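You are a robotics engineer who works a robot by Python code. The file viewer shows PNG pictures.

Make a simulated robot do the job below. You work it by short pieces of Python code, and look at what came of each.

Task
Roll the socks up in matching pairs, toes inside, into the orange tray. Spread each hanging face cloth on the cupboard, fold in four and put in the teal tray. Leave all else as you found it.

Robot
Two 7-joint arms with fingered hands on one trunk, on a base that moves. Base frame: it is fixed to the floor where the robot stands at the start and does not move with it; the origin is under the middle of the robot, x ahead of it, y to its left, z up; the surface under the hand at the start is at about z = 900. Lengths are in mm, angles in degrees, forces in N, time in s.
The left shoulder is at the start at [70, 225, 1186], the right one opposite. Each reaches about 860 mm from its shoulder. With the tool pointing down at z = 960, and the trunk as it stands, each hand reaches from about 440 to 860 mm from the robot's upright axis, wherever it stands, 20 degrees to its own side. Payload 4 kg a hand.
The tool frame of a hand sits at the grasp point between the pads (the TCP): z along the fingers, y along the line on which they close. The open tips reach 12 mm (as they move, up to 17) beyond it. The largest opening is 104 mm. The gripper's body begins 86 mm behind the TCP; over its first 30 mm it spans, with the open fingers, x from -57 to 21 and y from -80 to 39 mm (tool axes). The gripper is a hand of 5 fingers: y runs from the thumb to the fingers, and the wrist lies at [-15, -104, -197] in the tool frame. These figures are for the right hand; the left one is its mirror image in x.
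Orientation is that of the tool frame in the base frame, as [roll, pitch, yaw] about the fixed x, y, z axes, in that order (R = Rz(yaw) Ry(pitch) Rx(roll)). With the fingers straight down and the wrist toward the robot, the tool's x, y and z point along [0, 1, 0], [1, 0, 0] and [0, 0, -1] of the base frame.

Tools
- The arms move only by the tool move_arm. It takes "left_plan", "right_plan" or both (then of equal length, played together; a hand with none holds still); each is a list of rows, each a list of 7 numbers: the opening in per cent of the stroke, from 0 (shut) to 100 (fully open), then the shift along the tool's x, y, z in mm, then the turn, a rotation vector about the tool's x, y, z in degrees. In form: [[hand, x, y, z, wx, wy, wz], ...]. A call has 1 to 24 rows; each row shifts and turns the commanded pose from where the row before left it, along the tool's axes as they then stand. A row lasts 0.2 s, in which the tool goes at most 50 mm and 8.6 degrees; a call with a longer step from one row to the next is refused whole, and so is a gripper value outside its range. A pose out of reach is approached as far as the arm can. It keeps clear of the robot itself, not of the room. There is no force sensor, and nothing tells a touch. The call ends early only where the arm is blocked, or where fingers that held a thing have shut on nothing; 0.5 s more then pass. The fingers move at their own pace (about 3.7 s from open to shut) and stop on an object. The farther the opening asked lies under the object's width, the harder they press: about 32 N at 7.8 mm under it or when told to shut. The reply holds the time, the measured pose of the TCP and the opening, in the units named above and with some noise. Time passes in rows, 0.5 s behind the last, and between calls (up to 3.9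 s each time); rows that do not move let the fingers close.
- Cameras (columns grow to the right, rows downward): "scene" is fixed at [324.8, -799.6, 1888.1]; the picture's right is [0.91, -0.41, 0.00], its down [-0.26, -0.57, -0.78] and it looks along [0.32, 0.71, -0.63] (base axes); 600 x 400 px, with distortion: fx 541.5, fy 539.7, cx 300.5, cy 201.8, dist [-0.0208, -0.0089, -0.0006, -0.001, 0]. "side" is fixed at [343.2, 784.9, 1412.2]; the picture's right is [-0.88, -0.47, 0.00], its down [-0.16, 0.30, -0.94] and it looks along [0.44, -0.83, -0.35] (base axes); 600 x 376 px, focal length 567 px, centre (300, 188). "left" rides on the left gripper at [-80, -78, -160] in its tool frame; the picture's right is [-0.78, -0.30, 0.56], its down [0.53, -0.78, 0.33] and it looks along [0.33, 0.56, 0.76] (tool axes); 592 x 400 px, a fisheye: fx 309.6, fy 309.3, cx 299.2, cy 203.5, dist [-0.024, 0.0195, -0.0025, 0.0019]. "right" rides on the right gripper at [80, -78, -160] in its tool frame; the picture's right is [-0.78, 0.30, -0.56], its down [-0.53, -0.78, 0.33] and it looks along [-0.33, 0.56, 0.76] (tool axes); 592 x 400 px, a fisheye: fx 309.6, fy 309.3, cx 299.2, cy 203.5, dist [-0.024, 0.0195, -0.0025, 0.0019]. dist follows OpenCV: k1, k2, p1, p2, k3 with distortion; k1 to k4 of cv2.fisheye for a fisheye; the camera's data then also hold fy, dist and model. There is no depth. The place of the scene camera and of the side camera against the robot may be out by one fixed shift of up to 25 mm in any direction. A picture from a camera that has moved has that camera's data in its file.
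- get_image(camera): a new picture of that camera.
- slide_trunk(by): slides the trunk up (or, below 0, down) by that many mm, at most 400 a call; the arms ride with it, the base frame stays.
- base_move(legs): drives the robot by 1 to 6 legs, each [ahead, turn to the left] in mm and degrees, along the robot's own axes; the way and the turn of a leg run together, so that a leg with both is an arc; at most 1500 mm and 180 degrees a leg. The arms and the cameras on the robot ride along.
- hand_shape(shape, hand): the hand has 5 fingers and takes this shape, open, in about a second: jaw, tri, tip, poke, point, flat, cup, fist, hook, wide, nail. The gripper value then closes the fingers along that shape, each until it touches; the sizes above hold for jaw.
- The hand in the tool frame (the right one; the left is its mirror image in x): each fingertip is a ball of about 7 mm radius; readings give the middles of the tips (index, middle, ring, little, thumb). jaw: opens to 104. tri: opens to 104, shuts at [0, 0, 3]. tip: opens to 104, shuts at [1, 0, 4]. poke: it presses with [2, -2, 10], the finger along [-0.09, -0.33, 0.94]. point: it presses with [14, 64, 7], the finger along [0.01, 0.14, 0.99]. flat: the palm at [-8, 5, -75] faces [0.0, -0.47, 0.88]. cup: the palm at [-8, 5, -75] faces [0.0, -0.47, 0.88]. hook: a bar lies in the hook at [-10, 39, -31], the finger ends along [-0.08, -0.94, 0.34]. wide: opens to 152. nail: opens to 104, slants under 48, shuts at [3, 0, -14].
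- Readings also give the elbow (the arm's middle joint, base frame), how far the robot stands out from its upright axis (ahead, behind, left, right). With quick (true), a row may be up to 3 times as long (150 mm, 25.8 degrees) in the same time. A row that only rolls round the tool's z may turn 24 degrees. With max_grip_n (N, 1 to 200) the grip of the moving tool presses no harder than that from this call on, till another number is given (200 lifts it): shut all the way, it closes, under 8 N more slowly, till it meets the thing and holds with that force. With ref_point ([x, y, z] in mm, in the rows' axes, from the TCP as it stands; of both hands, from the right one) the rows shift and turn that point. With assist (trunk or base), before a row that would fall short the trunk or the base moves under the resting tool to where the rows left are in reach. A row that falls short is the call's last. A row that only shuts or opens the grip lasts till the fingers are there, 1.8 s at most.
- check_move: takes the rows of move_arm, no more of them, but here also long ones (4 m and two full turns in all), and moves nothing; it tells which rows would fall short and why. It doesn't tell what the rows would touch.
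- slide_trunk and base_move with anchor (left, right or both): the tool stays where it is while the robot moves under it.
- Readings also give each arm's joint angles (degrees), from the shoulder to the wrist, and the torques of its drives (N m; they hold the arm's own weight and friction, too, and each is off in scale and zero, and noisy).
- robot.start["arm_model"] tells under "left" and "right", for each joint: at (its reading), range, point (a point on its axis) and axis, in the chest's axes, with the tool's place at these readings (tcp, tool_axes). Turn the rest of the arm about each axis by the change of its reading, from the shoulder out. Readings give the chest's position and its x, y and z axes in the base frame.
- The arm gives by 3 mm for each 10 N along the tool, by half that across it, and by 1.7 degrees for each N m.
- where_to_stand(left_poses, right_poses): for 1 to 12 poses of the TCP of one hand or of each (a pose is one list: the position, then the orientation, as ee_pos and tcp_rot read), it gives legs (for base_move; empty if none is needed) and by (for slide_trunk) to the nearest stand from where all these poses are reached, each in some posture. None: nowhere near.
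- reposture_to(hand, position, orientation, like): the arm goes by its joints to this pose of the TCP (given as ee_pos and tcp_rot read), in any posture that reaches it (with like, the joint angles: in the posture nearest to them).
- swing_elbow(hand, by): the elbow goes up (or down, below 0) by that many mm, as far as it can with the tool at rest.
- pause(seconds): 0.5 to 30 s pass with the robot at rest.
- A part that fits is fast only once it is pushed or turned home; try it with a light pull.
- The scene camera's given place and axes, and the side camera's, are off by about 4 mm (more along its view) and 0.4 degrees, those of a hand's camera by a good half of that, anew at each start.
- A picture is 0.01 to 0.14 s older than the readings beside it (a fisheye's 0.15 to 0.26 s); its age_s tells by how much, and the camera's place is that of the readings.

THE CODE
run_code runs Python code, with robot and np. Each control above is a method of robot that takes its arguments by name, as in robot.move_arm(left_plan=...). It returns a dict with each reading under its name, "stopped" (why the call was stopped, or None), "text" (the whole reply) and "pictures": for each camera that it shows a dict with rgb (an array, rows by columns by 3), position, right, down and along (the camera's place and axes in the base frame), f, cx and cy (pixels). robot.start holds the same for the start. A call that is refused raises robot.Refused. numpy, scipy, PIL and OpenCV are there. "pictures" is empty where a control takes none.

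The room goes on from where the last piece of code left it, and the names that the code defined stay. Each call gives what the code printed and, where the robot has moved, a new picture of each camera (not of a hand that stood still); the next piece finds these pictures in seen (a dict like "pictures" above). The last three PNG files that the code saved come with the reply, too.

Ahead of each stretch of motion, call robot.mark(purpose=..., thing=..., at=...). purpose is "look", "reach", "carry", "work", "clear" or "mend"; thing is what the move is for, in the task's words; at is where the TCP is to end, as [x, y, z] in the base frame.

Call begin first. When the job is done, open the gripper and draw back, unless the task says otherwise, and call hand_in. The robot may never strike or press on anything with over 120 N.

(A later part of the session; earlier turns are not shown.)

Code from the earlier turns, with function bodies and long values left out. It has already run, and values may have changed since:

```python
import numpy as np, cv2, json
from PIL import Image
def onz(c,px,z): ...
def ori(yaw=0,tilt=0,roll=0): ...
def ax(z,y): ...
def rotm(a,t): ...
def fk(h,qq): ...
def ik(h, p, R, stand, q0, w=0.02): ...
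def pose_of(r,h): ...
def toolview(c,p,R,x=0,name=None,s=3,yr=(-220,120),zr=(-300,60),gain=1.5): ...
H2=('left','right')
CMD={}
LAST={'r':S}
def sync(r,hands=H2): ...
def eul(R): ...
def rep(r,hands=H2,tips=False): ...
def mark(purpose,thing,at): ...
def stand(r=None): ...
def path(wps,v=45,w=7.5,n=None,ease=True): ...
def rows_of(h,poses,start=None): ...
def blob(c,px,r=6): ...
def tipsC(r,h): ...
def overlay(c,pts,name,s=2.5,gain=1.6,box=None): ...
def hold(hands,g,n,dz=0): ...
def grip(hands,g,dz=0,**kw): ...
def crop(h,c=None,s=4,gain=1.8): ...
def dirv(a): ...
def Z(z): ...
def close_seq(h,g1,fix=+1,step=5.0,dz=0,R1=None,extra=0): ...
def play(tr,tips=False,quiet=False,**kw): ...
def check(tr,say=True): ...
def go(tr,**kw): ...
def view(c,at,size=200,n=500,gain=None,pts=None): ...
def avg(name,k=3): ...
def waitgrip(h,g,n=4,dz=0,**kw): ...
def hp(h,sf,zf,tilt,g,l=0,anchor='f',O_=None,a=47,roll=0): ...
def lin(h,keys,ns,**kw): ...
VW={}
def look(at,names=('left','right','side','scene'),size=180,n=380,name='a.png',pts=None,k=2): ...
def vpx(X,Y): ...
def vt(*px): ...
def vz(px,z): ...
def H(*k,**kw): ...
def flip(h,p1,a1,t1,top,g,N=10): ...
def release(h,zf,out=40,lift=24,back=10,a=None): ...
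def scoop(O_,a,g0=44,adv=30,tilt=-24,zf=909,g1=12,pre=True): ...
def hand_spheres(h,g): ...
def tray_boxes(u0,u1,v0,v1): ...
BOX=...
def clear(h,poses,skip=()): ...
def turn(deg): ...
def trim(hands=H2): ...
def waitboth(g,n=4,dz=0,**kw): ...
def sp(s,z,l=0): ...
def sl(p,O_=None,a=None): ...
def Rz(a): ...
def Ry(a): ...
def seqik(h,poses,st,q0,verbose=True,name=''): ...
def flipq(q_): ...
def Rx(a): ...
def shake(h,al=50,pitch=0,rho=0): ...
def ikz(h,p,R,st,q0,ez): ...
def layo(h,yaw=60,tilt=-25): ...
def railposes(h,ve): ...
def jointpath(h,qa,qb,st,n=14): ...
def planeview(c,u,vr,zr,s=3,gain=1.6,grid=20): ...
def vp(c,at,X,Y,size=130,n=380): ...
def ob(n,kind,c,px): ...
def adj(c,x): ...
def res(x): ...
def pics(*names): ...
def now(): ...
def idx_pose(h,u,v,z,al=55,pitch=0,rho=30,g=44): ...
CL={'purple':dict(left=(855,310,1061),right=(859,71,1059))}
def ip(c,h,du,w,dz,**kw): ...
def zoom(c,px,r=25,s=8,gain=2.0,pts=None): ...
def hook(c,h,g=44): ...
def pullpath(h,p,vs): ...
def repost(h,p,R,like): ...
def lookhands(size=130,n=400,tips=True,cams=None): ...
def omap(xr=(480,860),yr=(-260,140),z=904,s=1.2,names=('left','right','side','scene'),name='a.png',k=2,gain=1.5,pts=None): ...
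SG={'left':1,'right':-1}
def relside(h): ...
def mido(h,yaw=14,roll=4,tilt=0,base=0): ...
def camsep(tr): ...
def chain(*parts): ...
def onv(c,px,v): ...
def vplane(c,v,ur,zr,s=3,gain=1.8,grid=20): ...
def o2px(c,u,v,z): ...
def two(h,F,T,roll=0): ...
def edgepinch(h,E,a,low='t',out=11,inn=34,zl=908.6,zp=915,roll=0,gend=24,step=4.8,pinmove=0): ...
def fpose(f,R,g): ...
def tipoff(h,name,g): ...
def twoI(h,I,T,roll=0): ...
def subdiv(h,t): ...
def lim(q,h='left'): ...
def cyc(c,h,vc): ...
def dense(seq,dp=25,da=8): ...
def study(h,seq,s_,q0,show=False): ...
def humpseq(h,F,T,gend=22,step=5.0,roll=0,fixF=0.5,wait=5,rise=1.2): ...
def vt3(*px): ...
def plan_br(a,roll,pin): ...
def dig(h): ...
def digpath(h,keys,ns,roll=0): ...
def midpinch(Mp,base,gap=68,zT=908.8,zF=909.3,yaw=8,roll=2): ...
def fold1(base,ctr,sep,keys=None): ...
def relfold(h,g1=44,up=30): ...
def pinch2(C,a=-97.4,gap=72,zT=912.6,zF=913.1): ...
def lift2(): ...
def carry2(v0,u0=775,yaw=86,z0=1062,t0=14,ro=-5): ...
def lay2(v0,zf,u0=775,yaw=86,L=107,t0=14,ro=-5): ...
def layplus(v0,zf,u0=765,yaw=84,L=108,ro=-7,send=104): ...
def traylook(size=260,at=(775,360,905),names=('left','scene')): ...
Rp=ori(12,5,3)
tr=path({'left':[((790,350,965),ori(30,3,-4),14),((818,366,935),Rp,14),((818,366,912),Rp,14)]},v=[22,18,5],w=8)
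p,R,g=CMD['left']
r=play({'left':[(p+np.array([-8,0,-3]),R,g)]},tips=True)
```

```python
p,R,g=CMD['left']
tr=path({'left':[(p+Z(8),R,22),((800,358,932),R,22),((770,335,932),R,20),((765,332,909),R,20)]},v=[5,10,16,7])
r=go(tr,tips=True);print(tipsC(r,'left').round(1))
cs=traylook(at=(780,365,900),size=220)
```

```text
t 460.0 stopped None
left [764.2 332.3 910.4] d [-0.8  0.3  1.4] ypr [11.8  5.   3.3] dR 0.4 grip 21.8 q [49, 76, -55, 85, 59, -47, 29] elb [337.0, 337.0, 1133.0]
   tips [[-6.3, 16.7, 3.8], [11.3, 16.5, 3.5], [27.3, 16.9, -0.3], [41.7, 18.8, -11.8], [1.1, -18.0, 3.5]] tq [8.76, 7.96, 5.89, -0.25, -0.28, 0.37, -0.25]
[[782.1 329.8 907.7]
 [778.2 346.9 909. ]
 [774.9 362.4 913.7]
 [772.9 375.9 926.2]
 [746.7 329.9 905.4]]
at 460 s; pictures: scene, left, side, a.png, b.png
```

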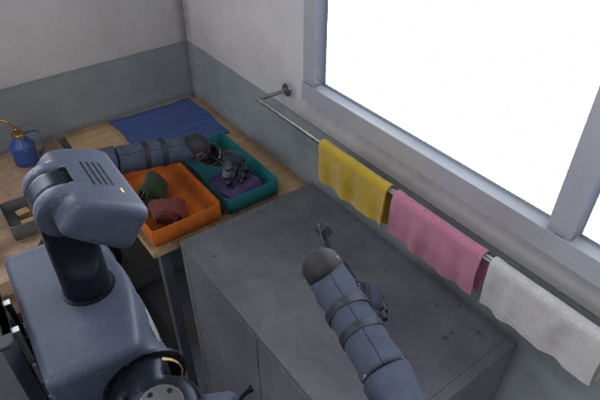

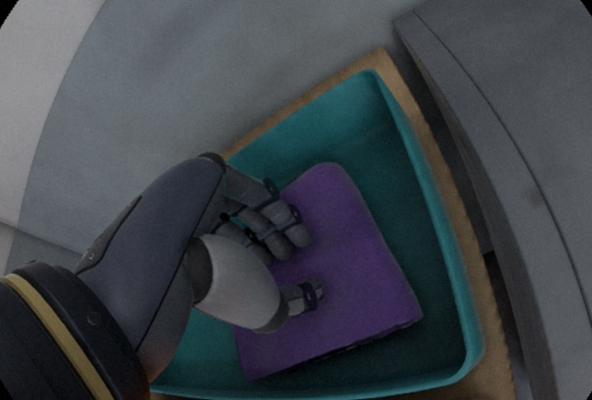

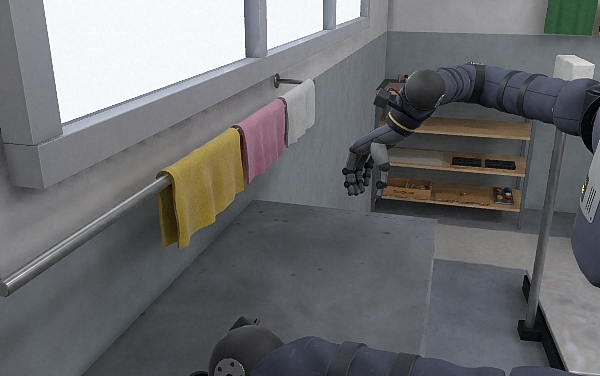

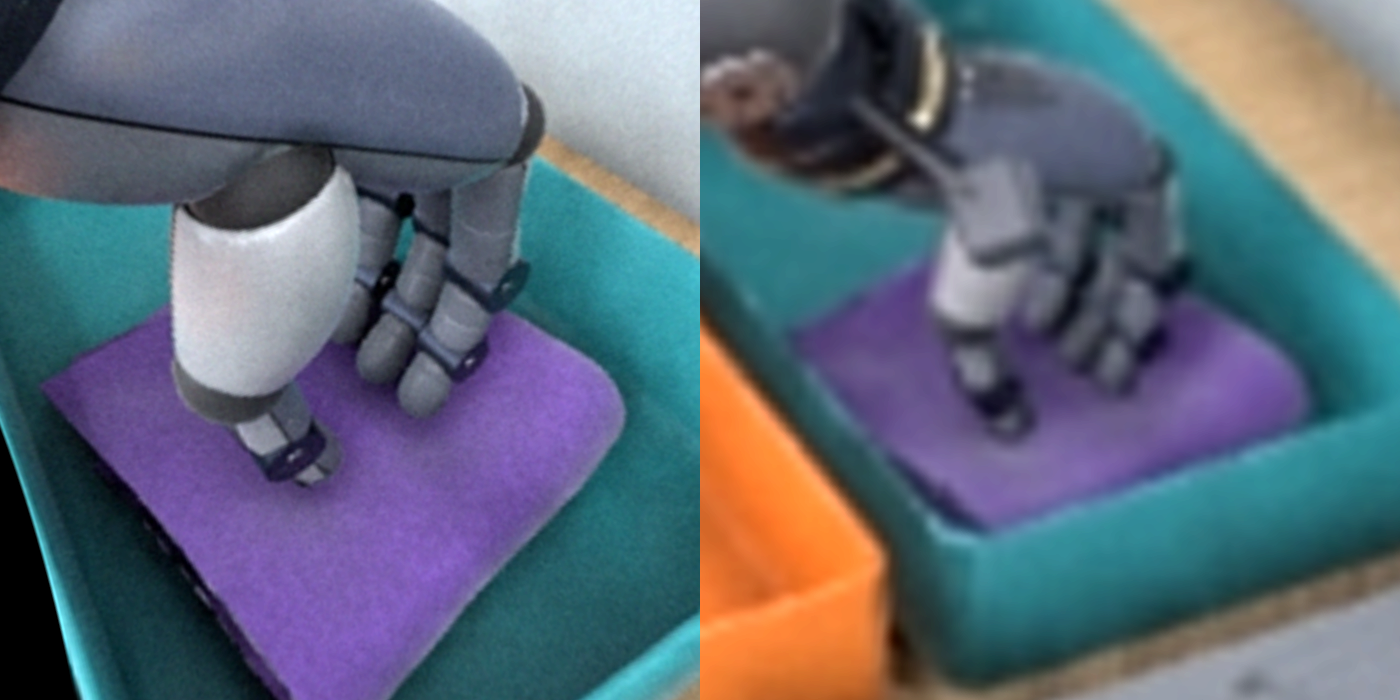

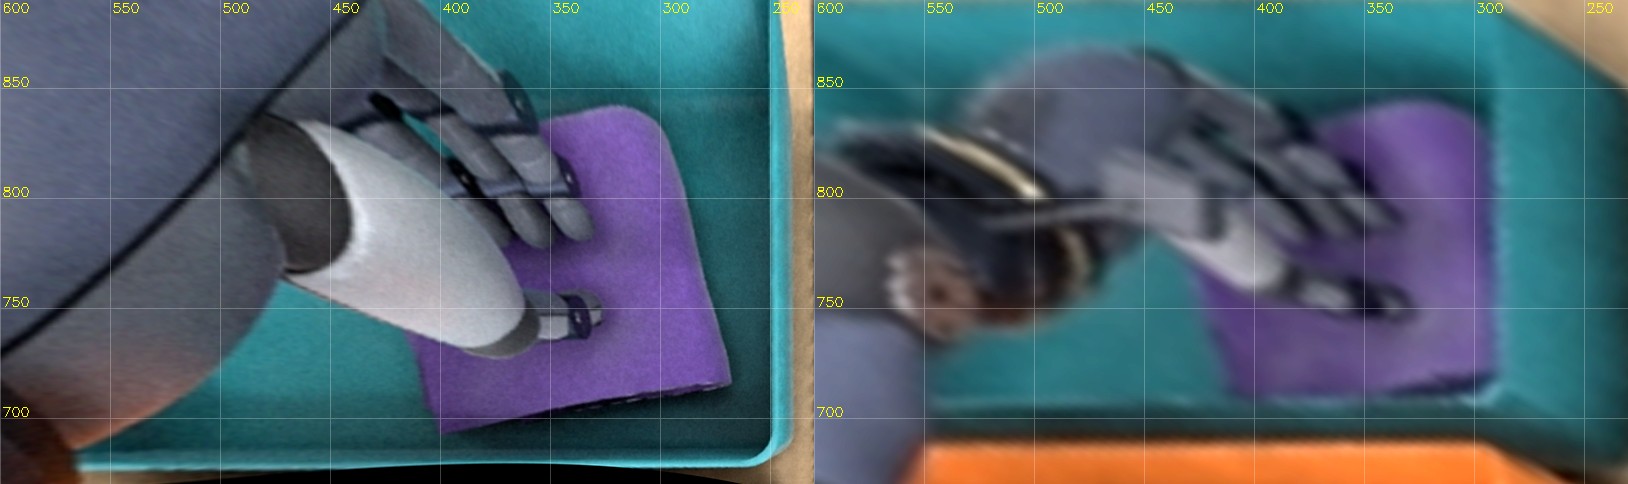

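```python
BOX['teal']=[((684,241,880),(690,575,936)),((856,241,880),(864,575,936)),((684,241,880),(864,247,936)),((684,566,880),(864,575,936))]
p,R,g=CMD['left'];c0=np.array([768,348,0.])
t=[]
for x in (.2,.45,.75,1):
    Rz_=Rz(-14*x);t.append((c0+Rz_@(p-c0)+np.array([2,-16,0])*x+Z(.5),Rz_@R,g))
mark('work','purple face cloth',t[-1][0]);r=go({'left':t},quiet=True)
p,R,g=CMD['left']
up=path({'left':[(p+Z(14),R,26),((745,300,985),ori(12,2,-8),36)]},v=[8,24])
mark('clear','purple face cloth',up['left'][-1][0]);r=go(up)
cs=traylook(at=(775,340,900),size=240)
wpL=[((735,190,1045),ori(36,6,-35),44),((760,90,1072),shake('left',55,12,30),44),ip('yellow','left',-30,-14,32)]
wpR=[((700,-290,1055),ori(-38,4,36),44),((765,-230,1073),shake('right',55,12,30),44),ip('yellow','right',-30,-14,32)]
tr=path({'left':wpL,'right':wpR},v=[40,40,22],w=8)
print(check(tr),camsep(tr),{h:clear(h,tr[h]) for h in H2})
o_=seqik('left',[(a[0],a[1]) for a in tr['left']],stand(),np.array(r['left_joint angles']))
```

```text
t 462.9 stopped None
left [743.7 299.8 985.1] d [-1.3 -0.2  0.1] ypr [11.8  2.  -7.9] dR 0.2 grip 37.7 q [53, 81, -50, 90, 76, -55, 26] elb [318.0, 345.0, 1158.0]
13 rows: every row is in reach
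True (204, 12) {'left': {}, 'right': {}}
 l [742 288 993] e0 [ 52  82 -49  93  75 -54  33] elb [ 312  347 1161]
 l [ 738  266 1008] e0 [ 51  84 -48  98  73 -53  46] elb [ 303  349 1168]
 l [ 736  243 1021] e0 [ 50  86 -48 104  70 -51  59] elb [ 294  351 1174]
 l [ 735  219 1033] e0 [ 49  88 -47 109  65 -49  72] elb [ 288  352 1179]
 l [ 735  195 1043] e0 [ 48  89 -48 114  57 -47  86] elb [ 284  353 1182]
 l [ 736  170 1052] e0 [ 47  89 -48 119  46 -45 101] elb [ 283  353 1182]
 l [ 742  143 1061] e0 [ 45  87 -48 124  31 -45 119] elb [ 290  352 1174]
 l [ 749  117 1068] e0 [ 41  83 -48 126  15 -47 133] elb [ 303  348 1155]
 l [ 758   94 1072] e0 [ 38  78 -46 127   3 -50 140] elb [ 319  341 1129]
 l [ 768   76 1072] e0 [ 35  72 -45 126  -6 -52 142] elb [ 334  331 1103]
 l [ 781   60 1072] e0 [ 35  67 -45 124 -13 -53 143] elb [ 349  318 1078]
 l [ 796   46 1071] e0 [ 35  62 -47 121 -19 -52 144] elb [ 363  305 1058]
 l [ 803   41 1071] e0 [ 36  60 -48 119 -22 -52 144] elb [ 370  299 1053]
at 463 s; pictures: scene, left, side, a.png, b.png
```

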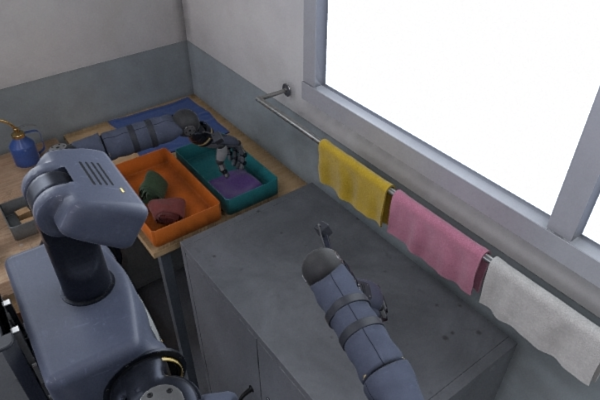

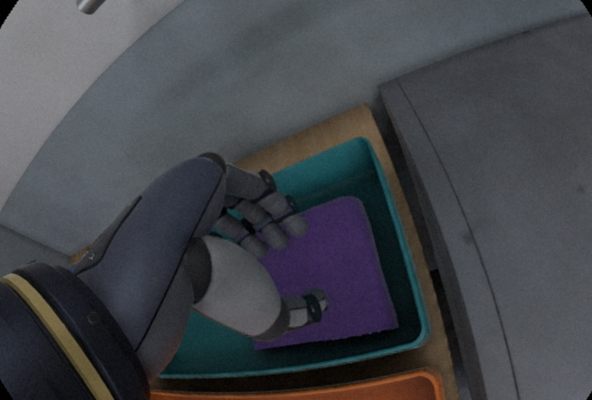

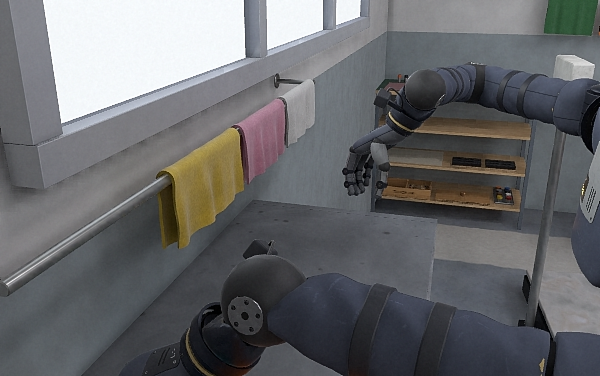

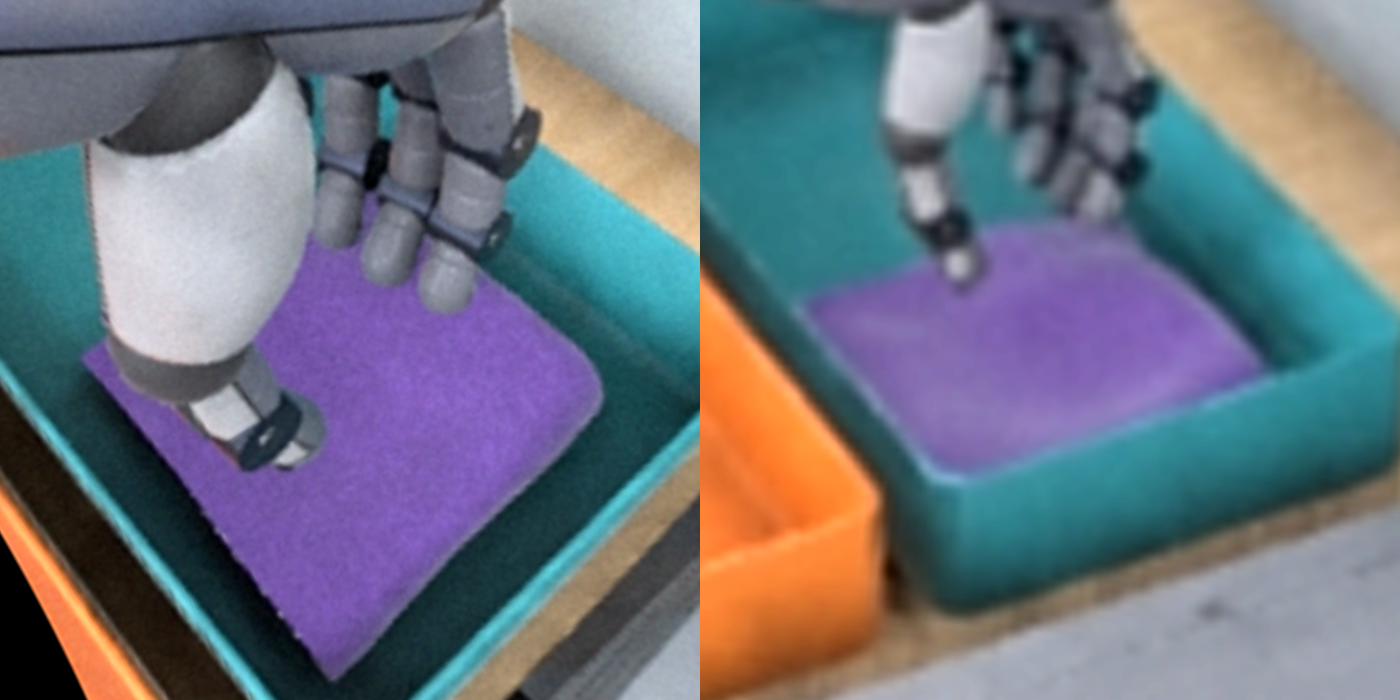

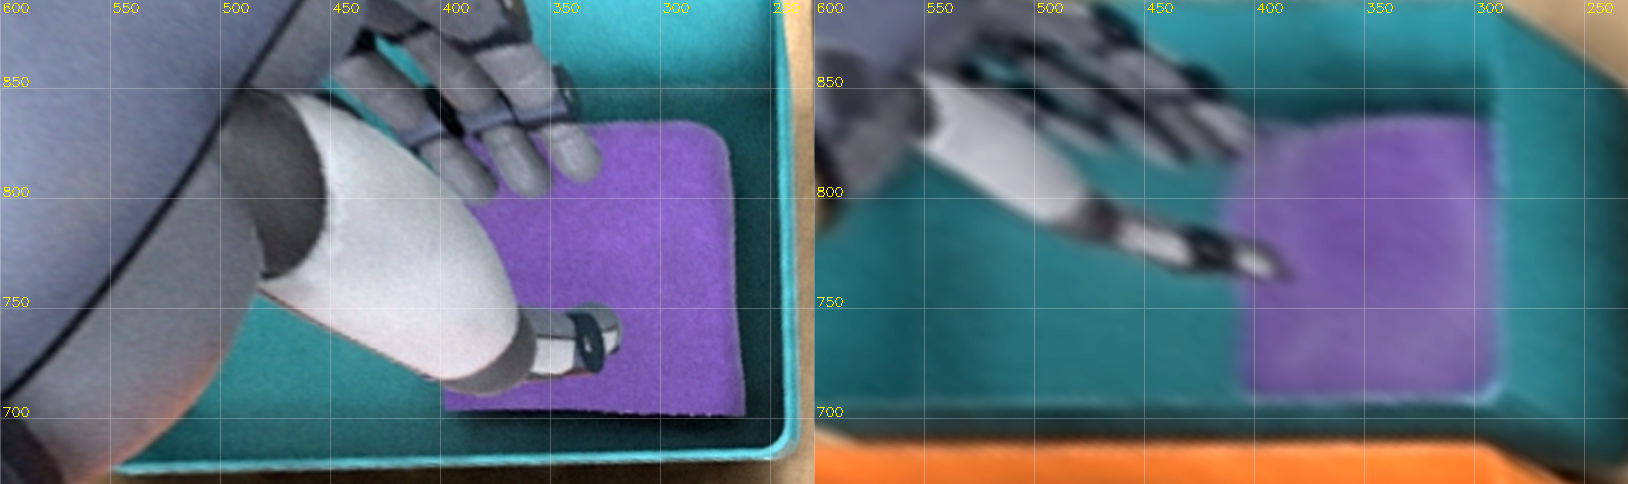

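```python
import inspect
names=['mark','ori','shake','layo','mido','ip','hook','path','check','play','go','close_seq','midpinch','fold1','relside','relfold','pinch2','lift2','layplus','clear','camsep','lookhands','look','omap','vt3','traylook','turn','sync','trim','rep','seqik','humpseq','fpose','two','twoI']
print({h:clear(h,tr[h]) for h in H2},camsep(tr))
mark('reach','yellow face cloth',(tr['left'][-1][0]+tr['right'][-1][0])/2)
r=go(tr)
cs=lookhands(size=170)
```

```text
{'left': {}, 'right': {}} (204, 12)
t 466.1 stopped None
left [ 801.5   40.1 1069.9] d [-1.9 -1.1 -1.1] ypr [ 50.7  24.  -71.6] dR 0.4 grip 44.4 q [41, 63, -54, 119, -22, -53, 148] elb [374.0, 305.0, 1070.0]
right [ 805.7 -193.8 1076.2] d [-0.6  0.5  0.2] ypr [-51.   24.3  71.8] dR 0.2 grip 44.0 q [73, 20, -90, 104, -19, -84, 152] elb [524.0, -531.0, 1093.0]
at 466 s; pictures: scene, right, left, side, a.png
```

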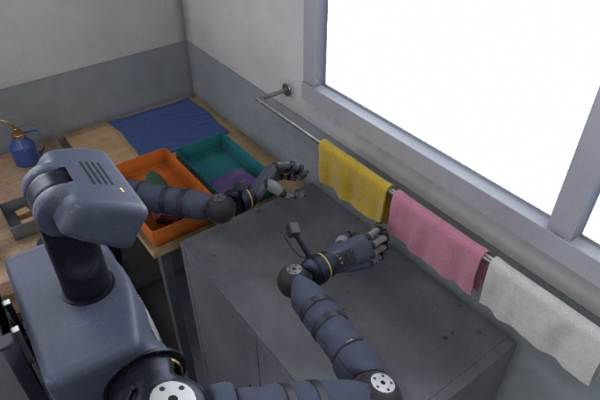

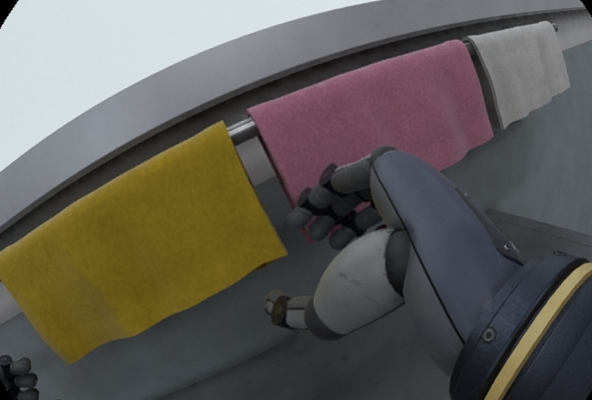

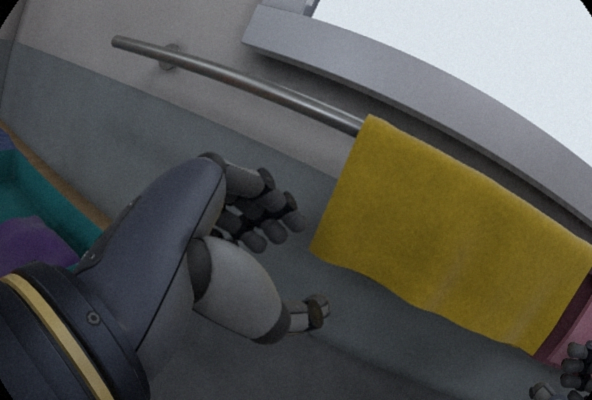

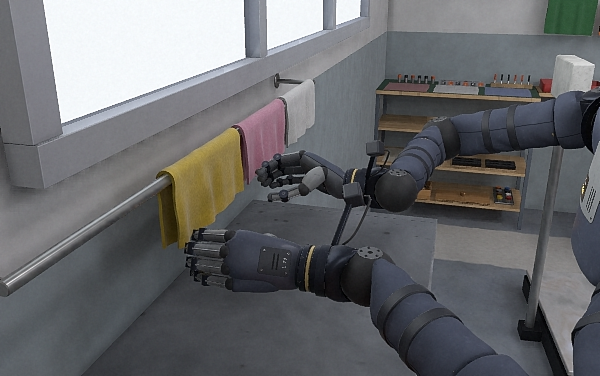

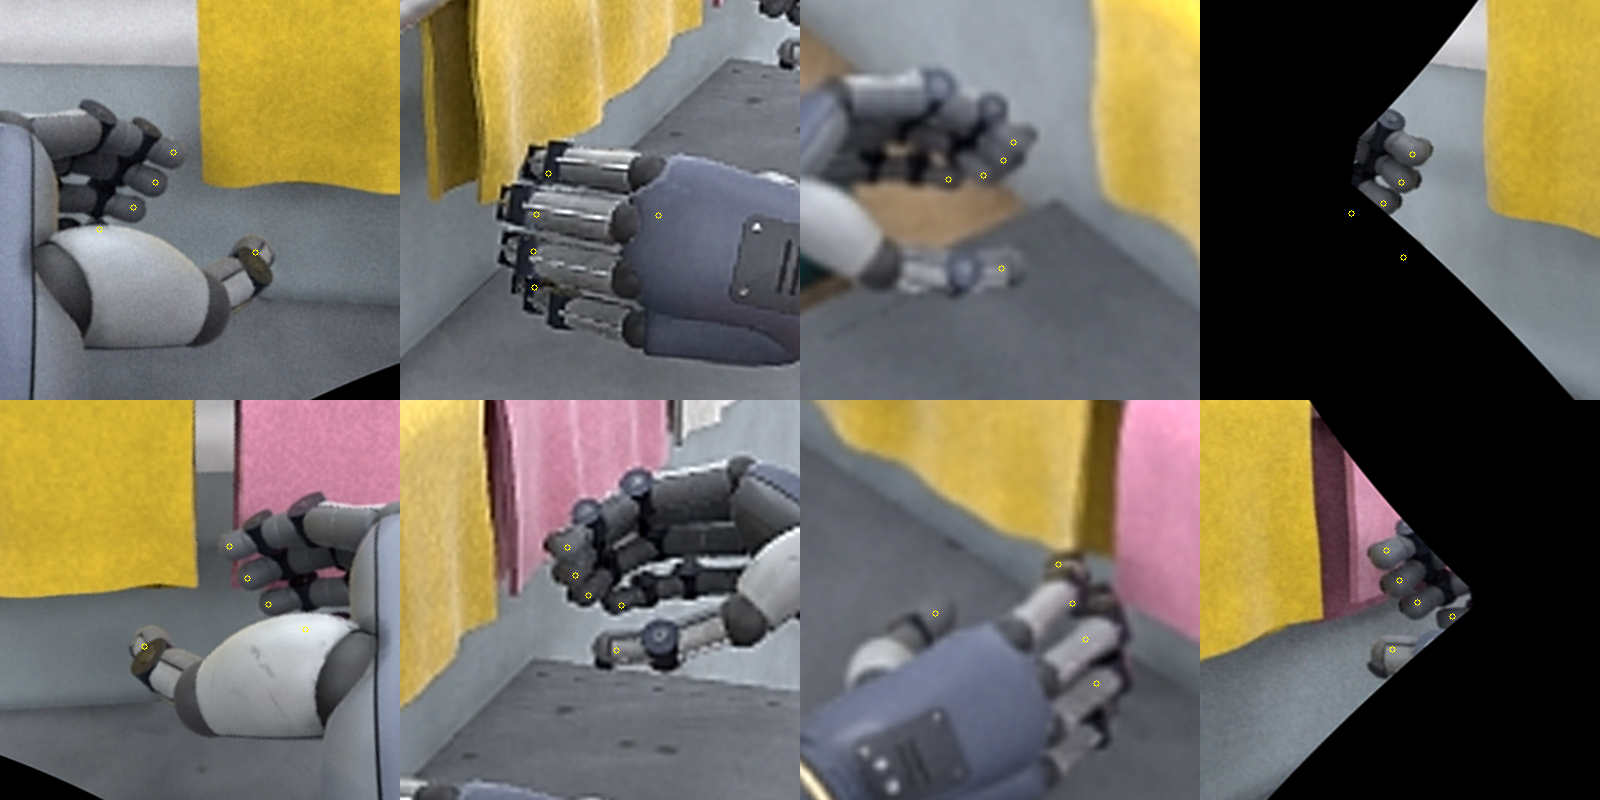

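```python
cs,row=look(CL['yellow']['left'],size=80,n=380,name=None,pts=[CL['yellow']['left']]);VWL=dict(VW)
cs,row2=look(CL['yellow']['right'],size=80,n=380,name=None,pts=[CL['yellow']['right']]);VWR=dict(VW)
Image.fromarray(np.vstack([row,row2])).save('a.png')
```

```text
at 466 s; pictures: a.png
```

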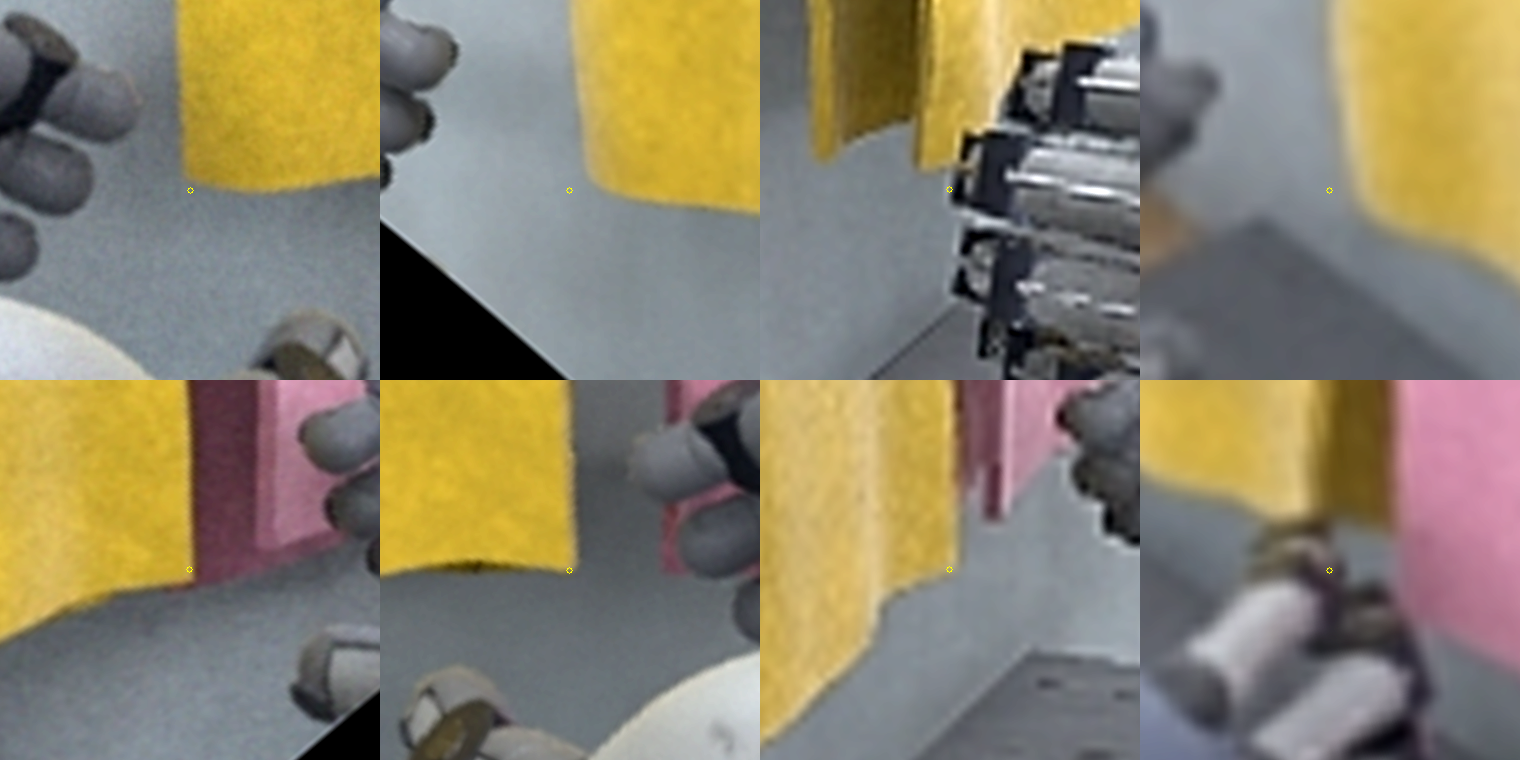

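```python
VW.update(VWL);print('L',vt3((184,183),(594,183)),vt3((184,183),(594,183),(922,168)),vt3((184,183),(922,168)))
print('L back',vt3((184,183),(822,162)))
VW.update(VWR);print('R',vt3((193,584),(577,571)),vt3((193,584),(577,571),(958,563)))
for h in H2: print(h,np.round(tipsC(LAST['r'],h),1).tolist())
```

```text
L (array([ 862. ,   45. , 1053.4]), [0.6, 0.6]) (array([ 859.6,   43.2, 1055.7]), [2.4, 0.9, 2.6]) (array([ 858.5,   44. , 1056.7]), [2.4, 2.4])
L back (array([ 881.6,   45.1, 1049.8]), [5.4, 5.4])
R (array([ 857.3, -197.6, 1057.6]), [1.4, 1.4]) (array([ 855.2, -197.2, 1059.3]), [2.5, 0.7, 1.8])
left [[820.8, 55.0, 1085.6], [822.0, 63.9, 1070.3], [818.6, 74.1, 1058.2], [810.4, 89.0, 1050.6], [786.5, 17.5, 1056.8]]
right [[826.3, -209.1, 1092.4], [826.1, -218.2, 1076.6], [823.5, -228.6, 1064.2], [813.7, -244.2, 1055.3], [790.7, -170.6, 1063.6]]
at 466 s; pictures: none, as the robot has not moved
```

```python
CL['yellow']={'left':(858.5,44,1055),'right':(856,-197.5,1058)}
trim()
tr=path({h:hook('yellow',h) for h in H2},v=[16,9,9],w=4)
print({h:clear(h,tr[h]) for h in H2},camsep(tr))
mark('reach','yellow face cloth',(tr['left'][-1][0]+tr['right'][-1][0])/2)
r=go(tr)
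cs=lookhands(size=130)
```

```text
{'left': {}, 'right': {}} (185, 7)
t 468.0 stopped None
left [ 840.7    5.9 1073.6] d [0.3 0.4 0.7] ypr [ 40.9  20.9 -68. ] dR 0.3 grip 44.4 q [50, 58, -58, 111, -9, -42, 139] elb [407.0, 290.0, 1075.0]
right [ 838.1 -159.  1076.1] d [ 0.2 -0.   0.2] ypr [-41.   21.   67.9] dR 0.3 grip 44.0 q [75, 18, -88, 96, -11, -69, 150] elb [532.0, -520.0, 1106.0]
at 469 s; pictures: scene, right, left, side, a.png
```

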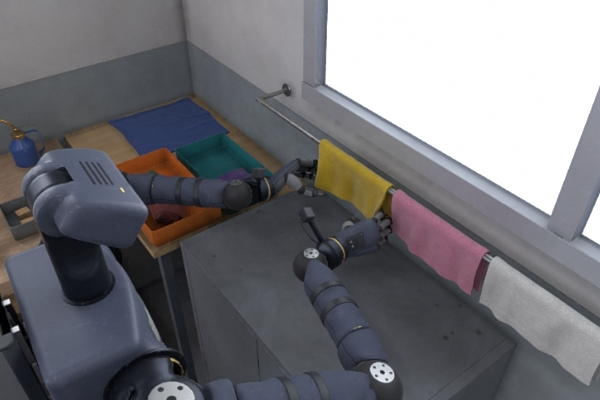

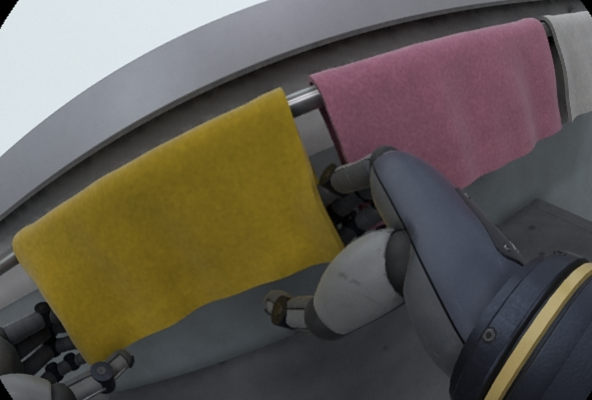

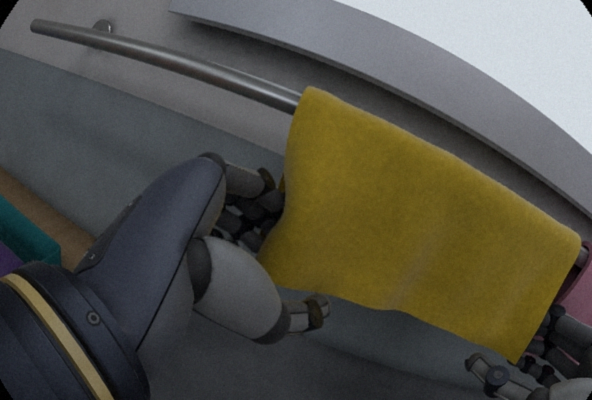

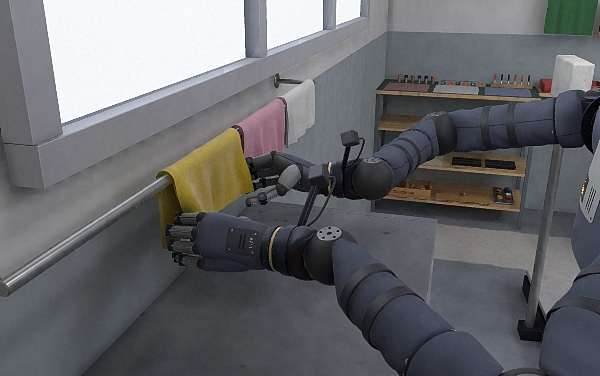

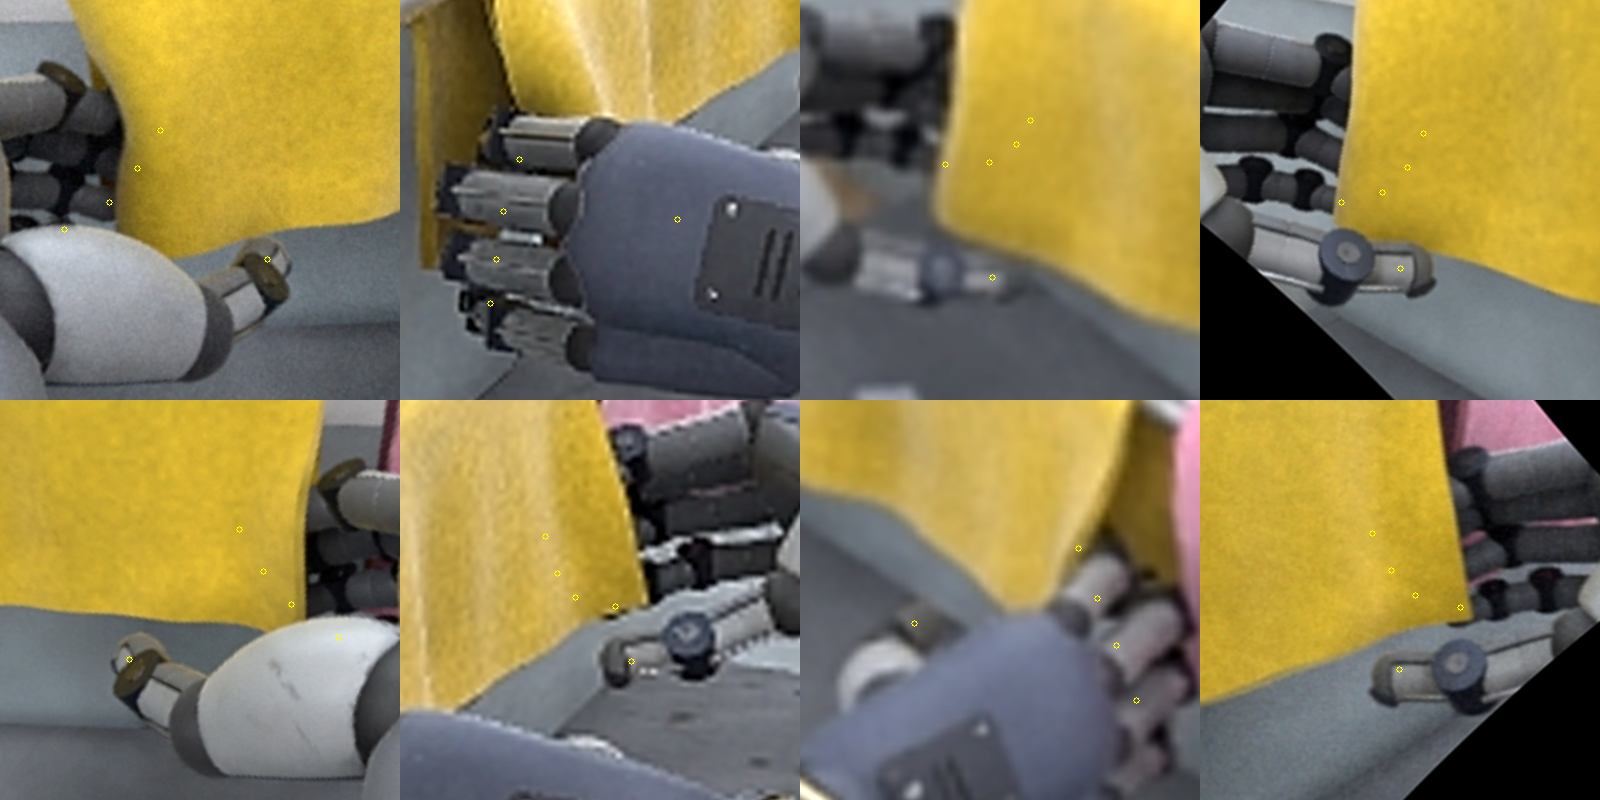

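```python
tr={h:close_seq(h,2,+1,step=5.3) for h in H2}
tr={h:tr[h]+[tr[h][-1]]*4 for h in H2}
mark('reach','yellow face cloth',(tr['left'][-1][0]+tr['right'][-1][0])/2)
r=go(tr,max_grip_n=8)
cs=lookhands(size=130)
```

```text
t 471.6 stopped None
left [ 855.2   18.6 1080.4] d [-0.1  0.2  0.1] ypr [ 40.9  20.9 -68. ] dR 0.3 grip 0.0 q [52, 58, -57, 108, -6, -39, 138] elb [410.0, 289.0, 1080.0]
right [ 852.7 -171.9 1083. ] d [-0.  -0.1 -0.3] ypr [-41.1  21.   67.9] dR 0.3 grip 0.0 q [77, 19, -88, 95, -9, -66, 150] elb [532.0, -527.0, 1114.0]
at 472 s; pictures: scene, right, left, side, a.png
```

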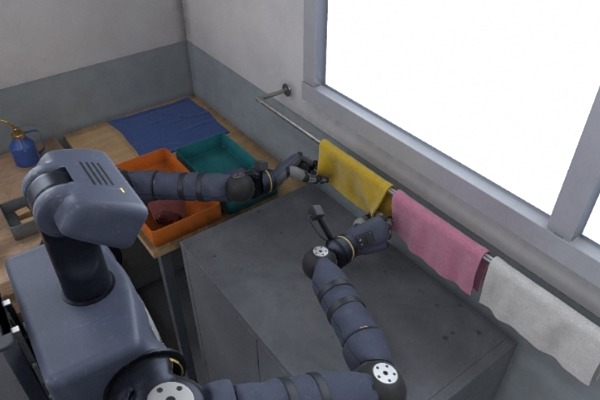

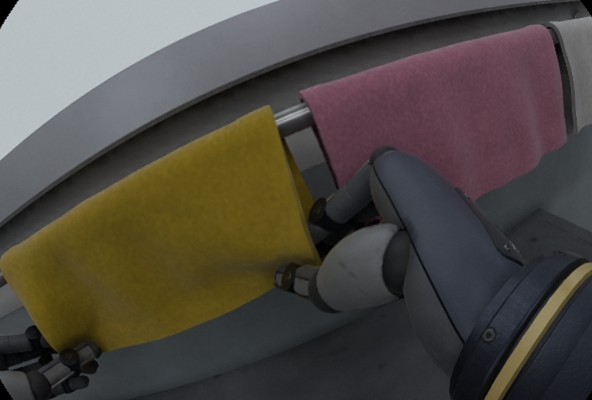

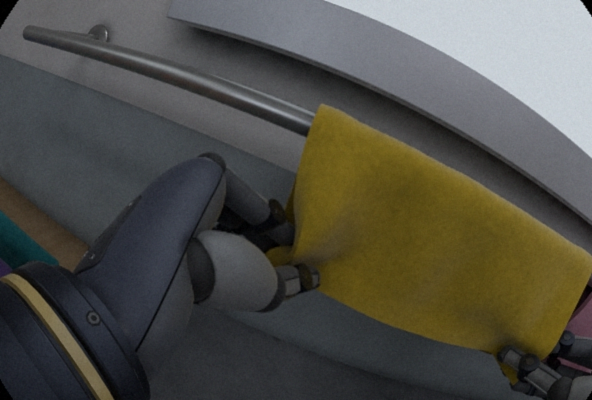

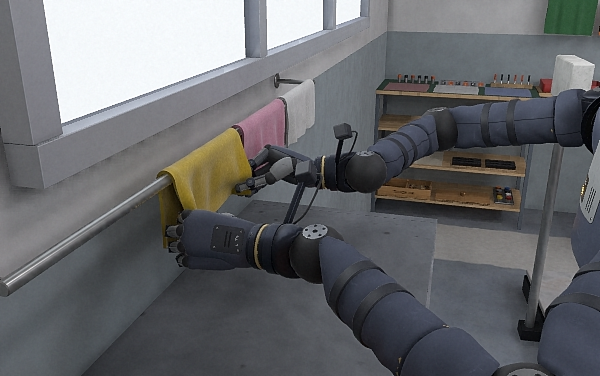

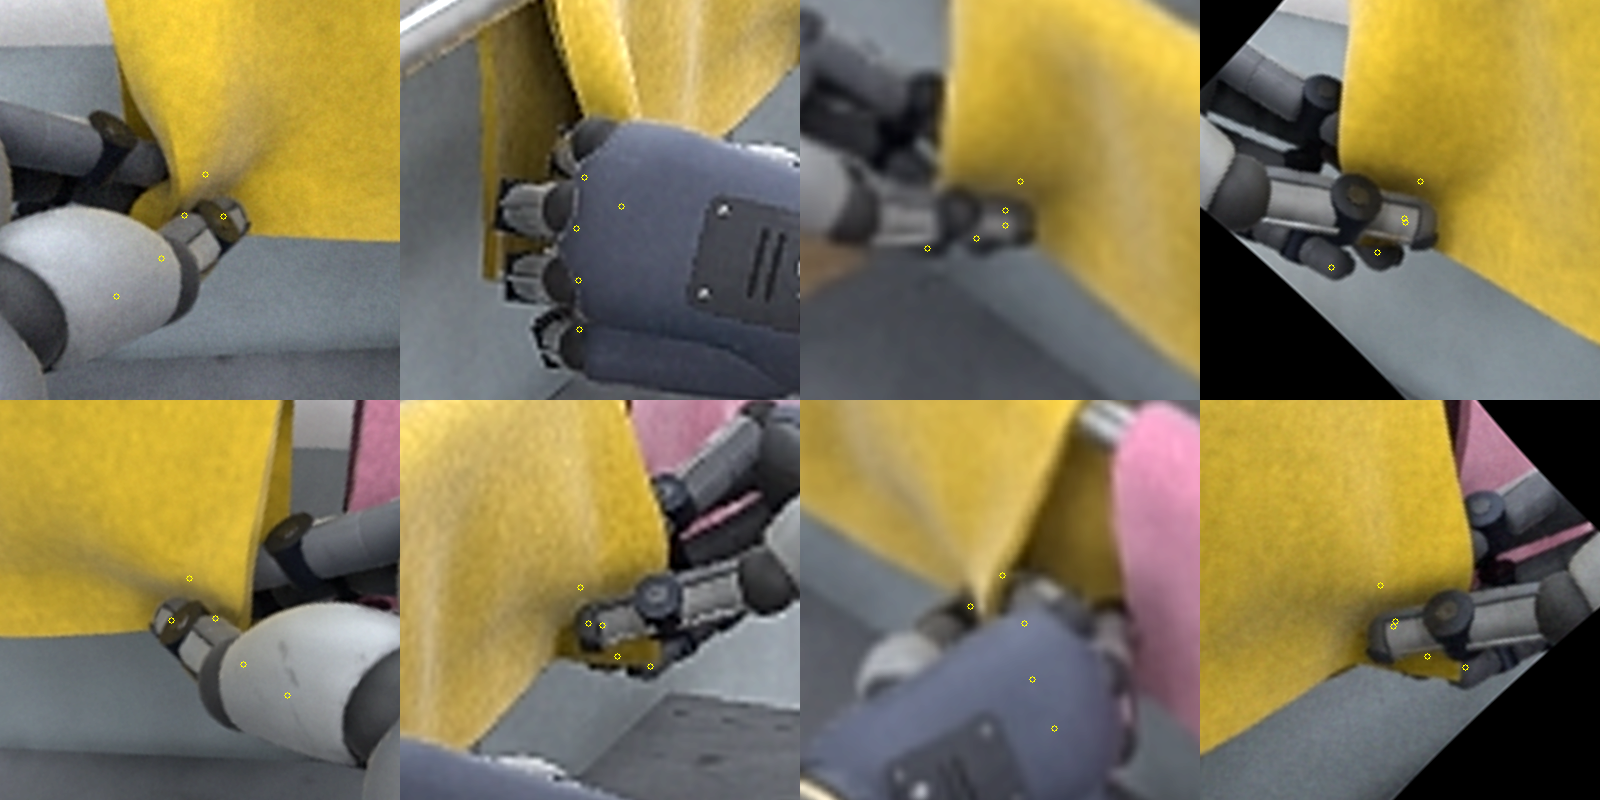

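```python
def pullwp(vc,dsep=3):
    v0={h:CMD[h][0][1] for h in H2};sep=v0['left']-v0['right']+dsep
    wp={}
    for h in H2:
        v=v0[h];vs=vc+SG[h]*sep/2
        wp[h]=[((815,v,1095),shake(h,48,22,30),2),((770,v,1125),shake(h,50,42,30),2),((700,v,1165),shake(h,52,52,30),2),((632,v,1188),shake(h,52,52,30),2),((680,(v+vs)/2,1185),shake(h,52,58,30),2),((765,vs,1150),shake(h,55,64,30),2)]
    return wp
print(SG)
wp=pullwp(-85)
tr=path(wp,v=[12,18,24,24,24,26],w=6)
print({h:clear(h,tr[h]) for h in H2},camsep(tr),len(tr['left']))
st=stand()
for h in H2:
    vs=wp[h][-1][0][1]
    seqik(h,[(a[0],a[1]) for a in wp[h]]+[((752,vs,1103),shake(h,55,68,30)),((665,vs,1005),shake(h,55,80,30)),((565,vs,918),shake(h,55,90,30))],st,LAST['r'][h+'_joint angles'])
check(tr)
```

```text
{'left': 1, 'right': -1}
{'left': {'rail': (28.1, 0, 4)}, 'right': {'rail': (28.3, 0, 4)}} (162, 19) 20
 l [ 815   18 1095] e0 [ 69  62 -64 115  32 -58 121] elb [ 417  302 1135]
 l [ 770   18 1125] e0 [ 80  60 -61 114  58 -80 111] elb [ 435  293 1166]
 l [ 700   18 1165] e0 [ 88  60 -57 118  72 -97 113] elb [ 434  295 1192]
 l [ 632   18 1188] e0 [  93   65  -53  128   82 -103  120] elb [ 409  310 1207]
 l [ 680   15 1185] e0 [  94   58  -58  115   80 -104  114] elb [ 442  288 1211]
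 l [ 765   12 1150] e0 [  93   48  -65   97   73 -100  106] elb [ 485  250 1207]
 l [ 752   12 1103] e0 [ 89  50 -67 100  74 -99 107] elb [ 479  257 1190]
 l [ 665   12 1005] e0 [ 80  58 -71 113  79 -97 115] elb [ 445  286 1160]
 l [565  12 918] e0 [ 71  65 -77 126  79 -92 123] elb [ 406  309 1139]
 r [ 815 -172 1095] e0 [ 80  18 -78 100  20 -80 135] elb [ 538 -521 1135]
 r [ 770 -172 1125] e0 [ 85  14 -68  98  43 -95 128] elb [ 547 -502 1167]
 r [ 700 -172 1165] e0 [  91   12  -63  102   58 -109  133] elb [ 549 -490 1203]
 r [ 632 -172 1188] e0 [  98   13  -64  112   68 -114  145] elb [ 544 -495 1242]
 r [ 680 -177 1185] e0 [  98   13  -65  100   70 -109  136] elb [ 544 -497 1241]
 r [ 765 -182 1150] e0 [  96    9  -69   80   66 -103  122] elb [ 550 -474 1230]
 r [ 752 -182 1103] e0 [  92   11  -71   83   67 -102  124] elb [ 551 -481 1206]
 r [ 665 -182 1005] e0 [  84   15  -76   97   74 -102  136] elb [ 545 -504 1154]
 r [ 565 -182  918] e0 [ 77  18 -84 109  77 -97 148] elb [ 533 -521 1113]
20 rows: every row is in reach
at 472 s; pictures: scene, side
```

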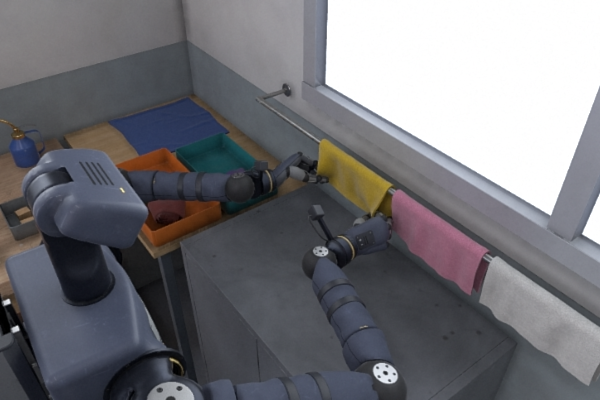

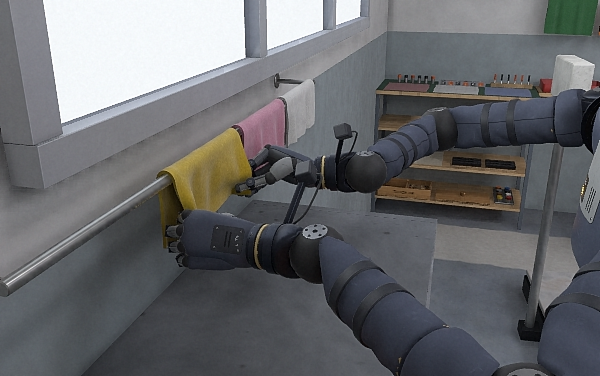

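```python
mark('carry','yellow face cloth',(tr['left'][-1][0]+tr['right'][-1][0])/2)
r=go(tr)
cs,row=look((765,-85,1030),size=400,n=400)
```

```text
t 476.1 stopped None
left [ 764.4   12.2 1149.8] d [-0.6  0.6 -0.2] ypr [ 48.5 -19.8 -23.6] dR 0.5 grip 0.0 q [91, 48, -63, 97, 72, -101, 105] elb [486.0, 248.0, 1204.0]
right [ 765.1 -181.4 1149.2] d [ 0.1  0.2 -0.8] ypr [-48.7 -19.4  23.8] dR 0.2 grip 0.0 q [105, 12, -83, 80, 77, -93, 125] elb [539.0, -486.0, 1276.0]
at 477 s; pictures: scene, right, left, side, a.png
```

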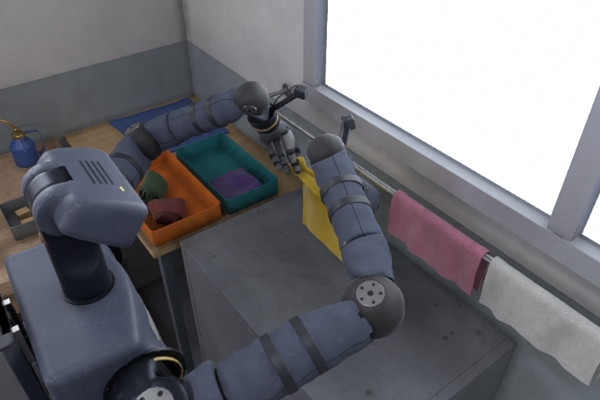

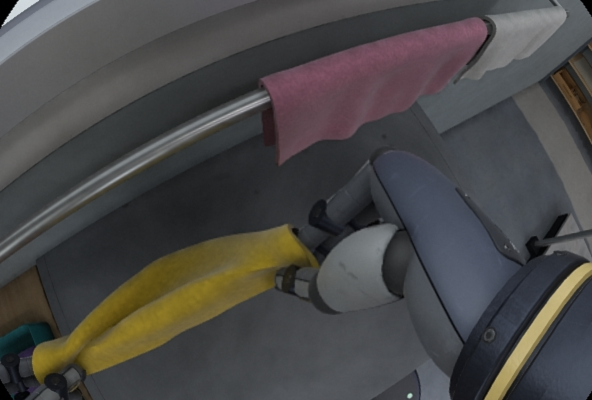

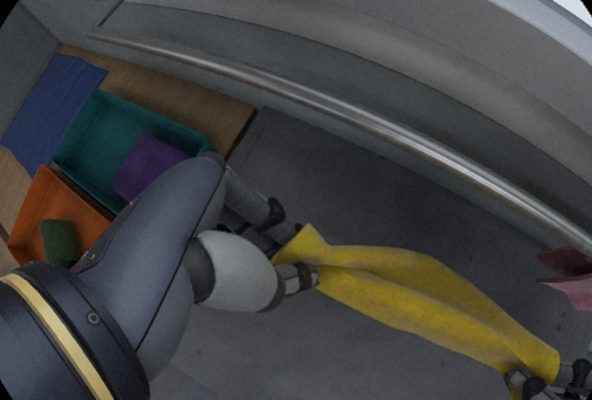

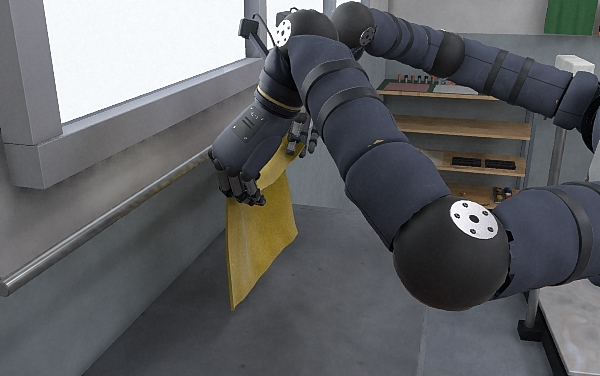

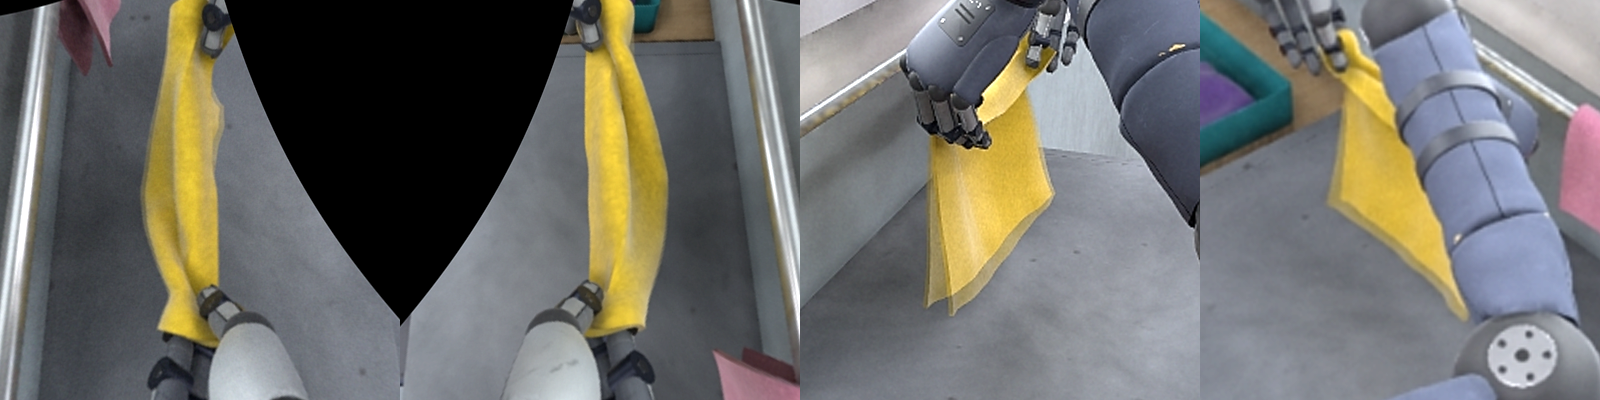

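```python
cs,row=look((775,-85,960),size=330,n=400,k=1)
cs2={m:avg(m,1) for m in ('side','scene')}
print([np.abs(cs[m]['rgb'].astype(float)-cs2[m]['rgb']).mean() for m in cs2])
```

```text
[np.float64(1.4437706855791963), np.float64(0.8229958333333334)]
at 480 s; pictures: a.png
```

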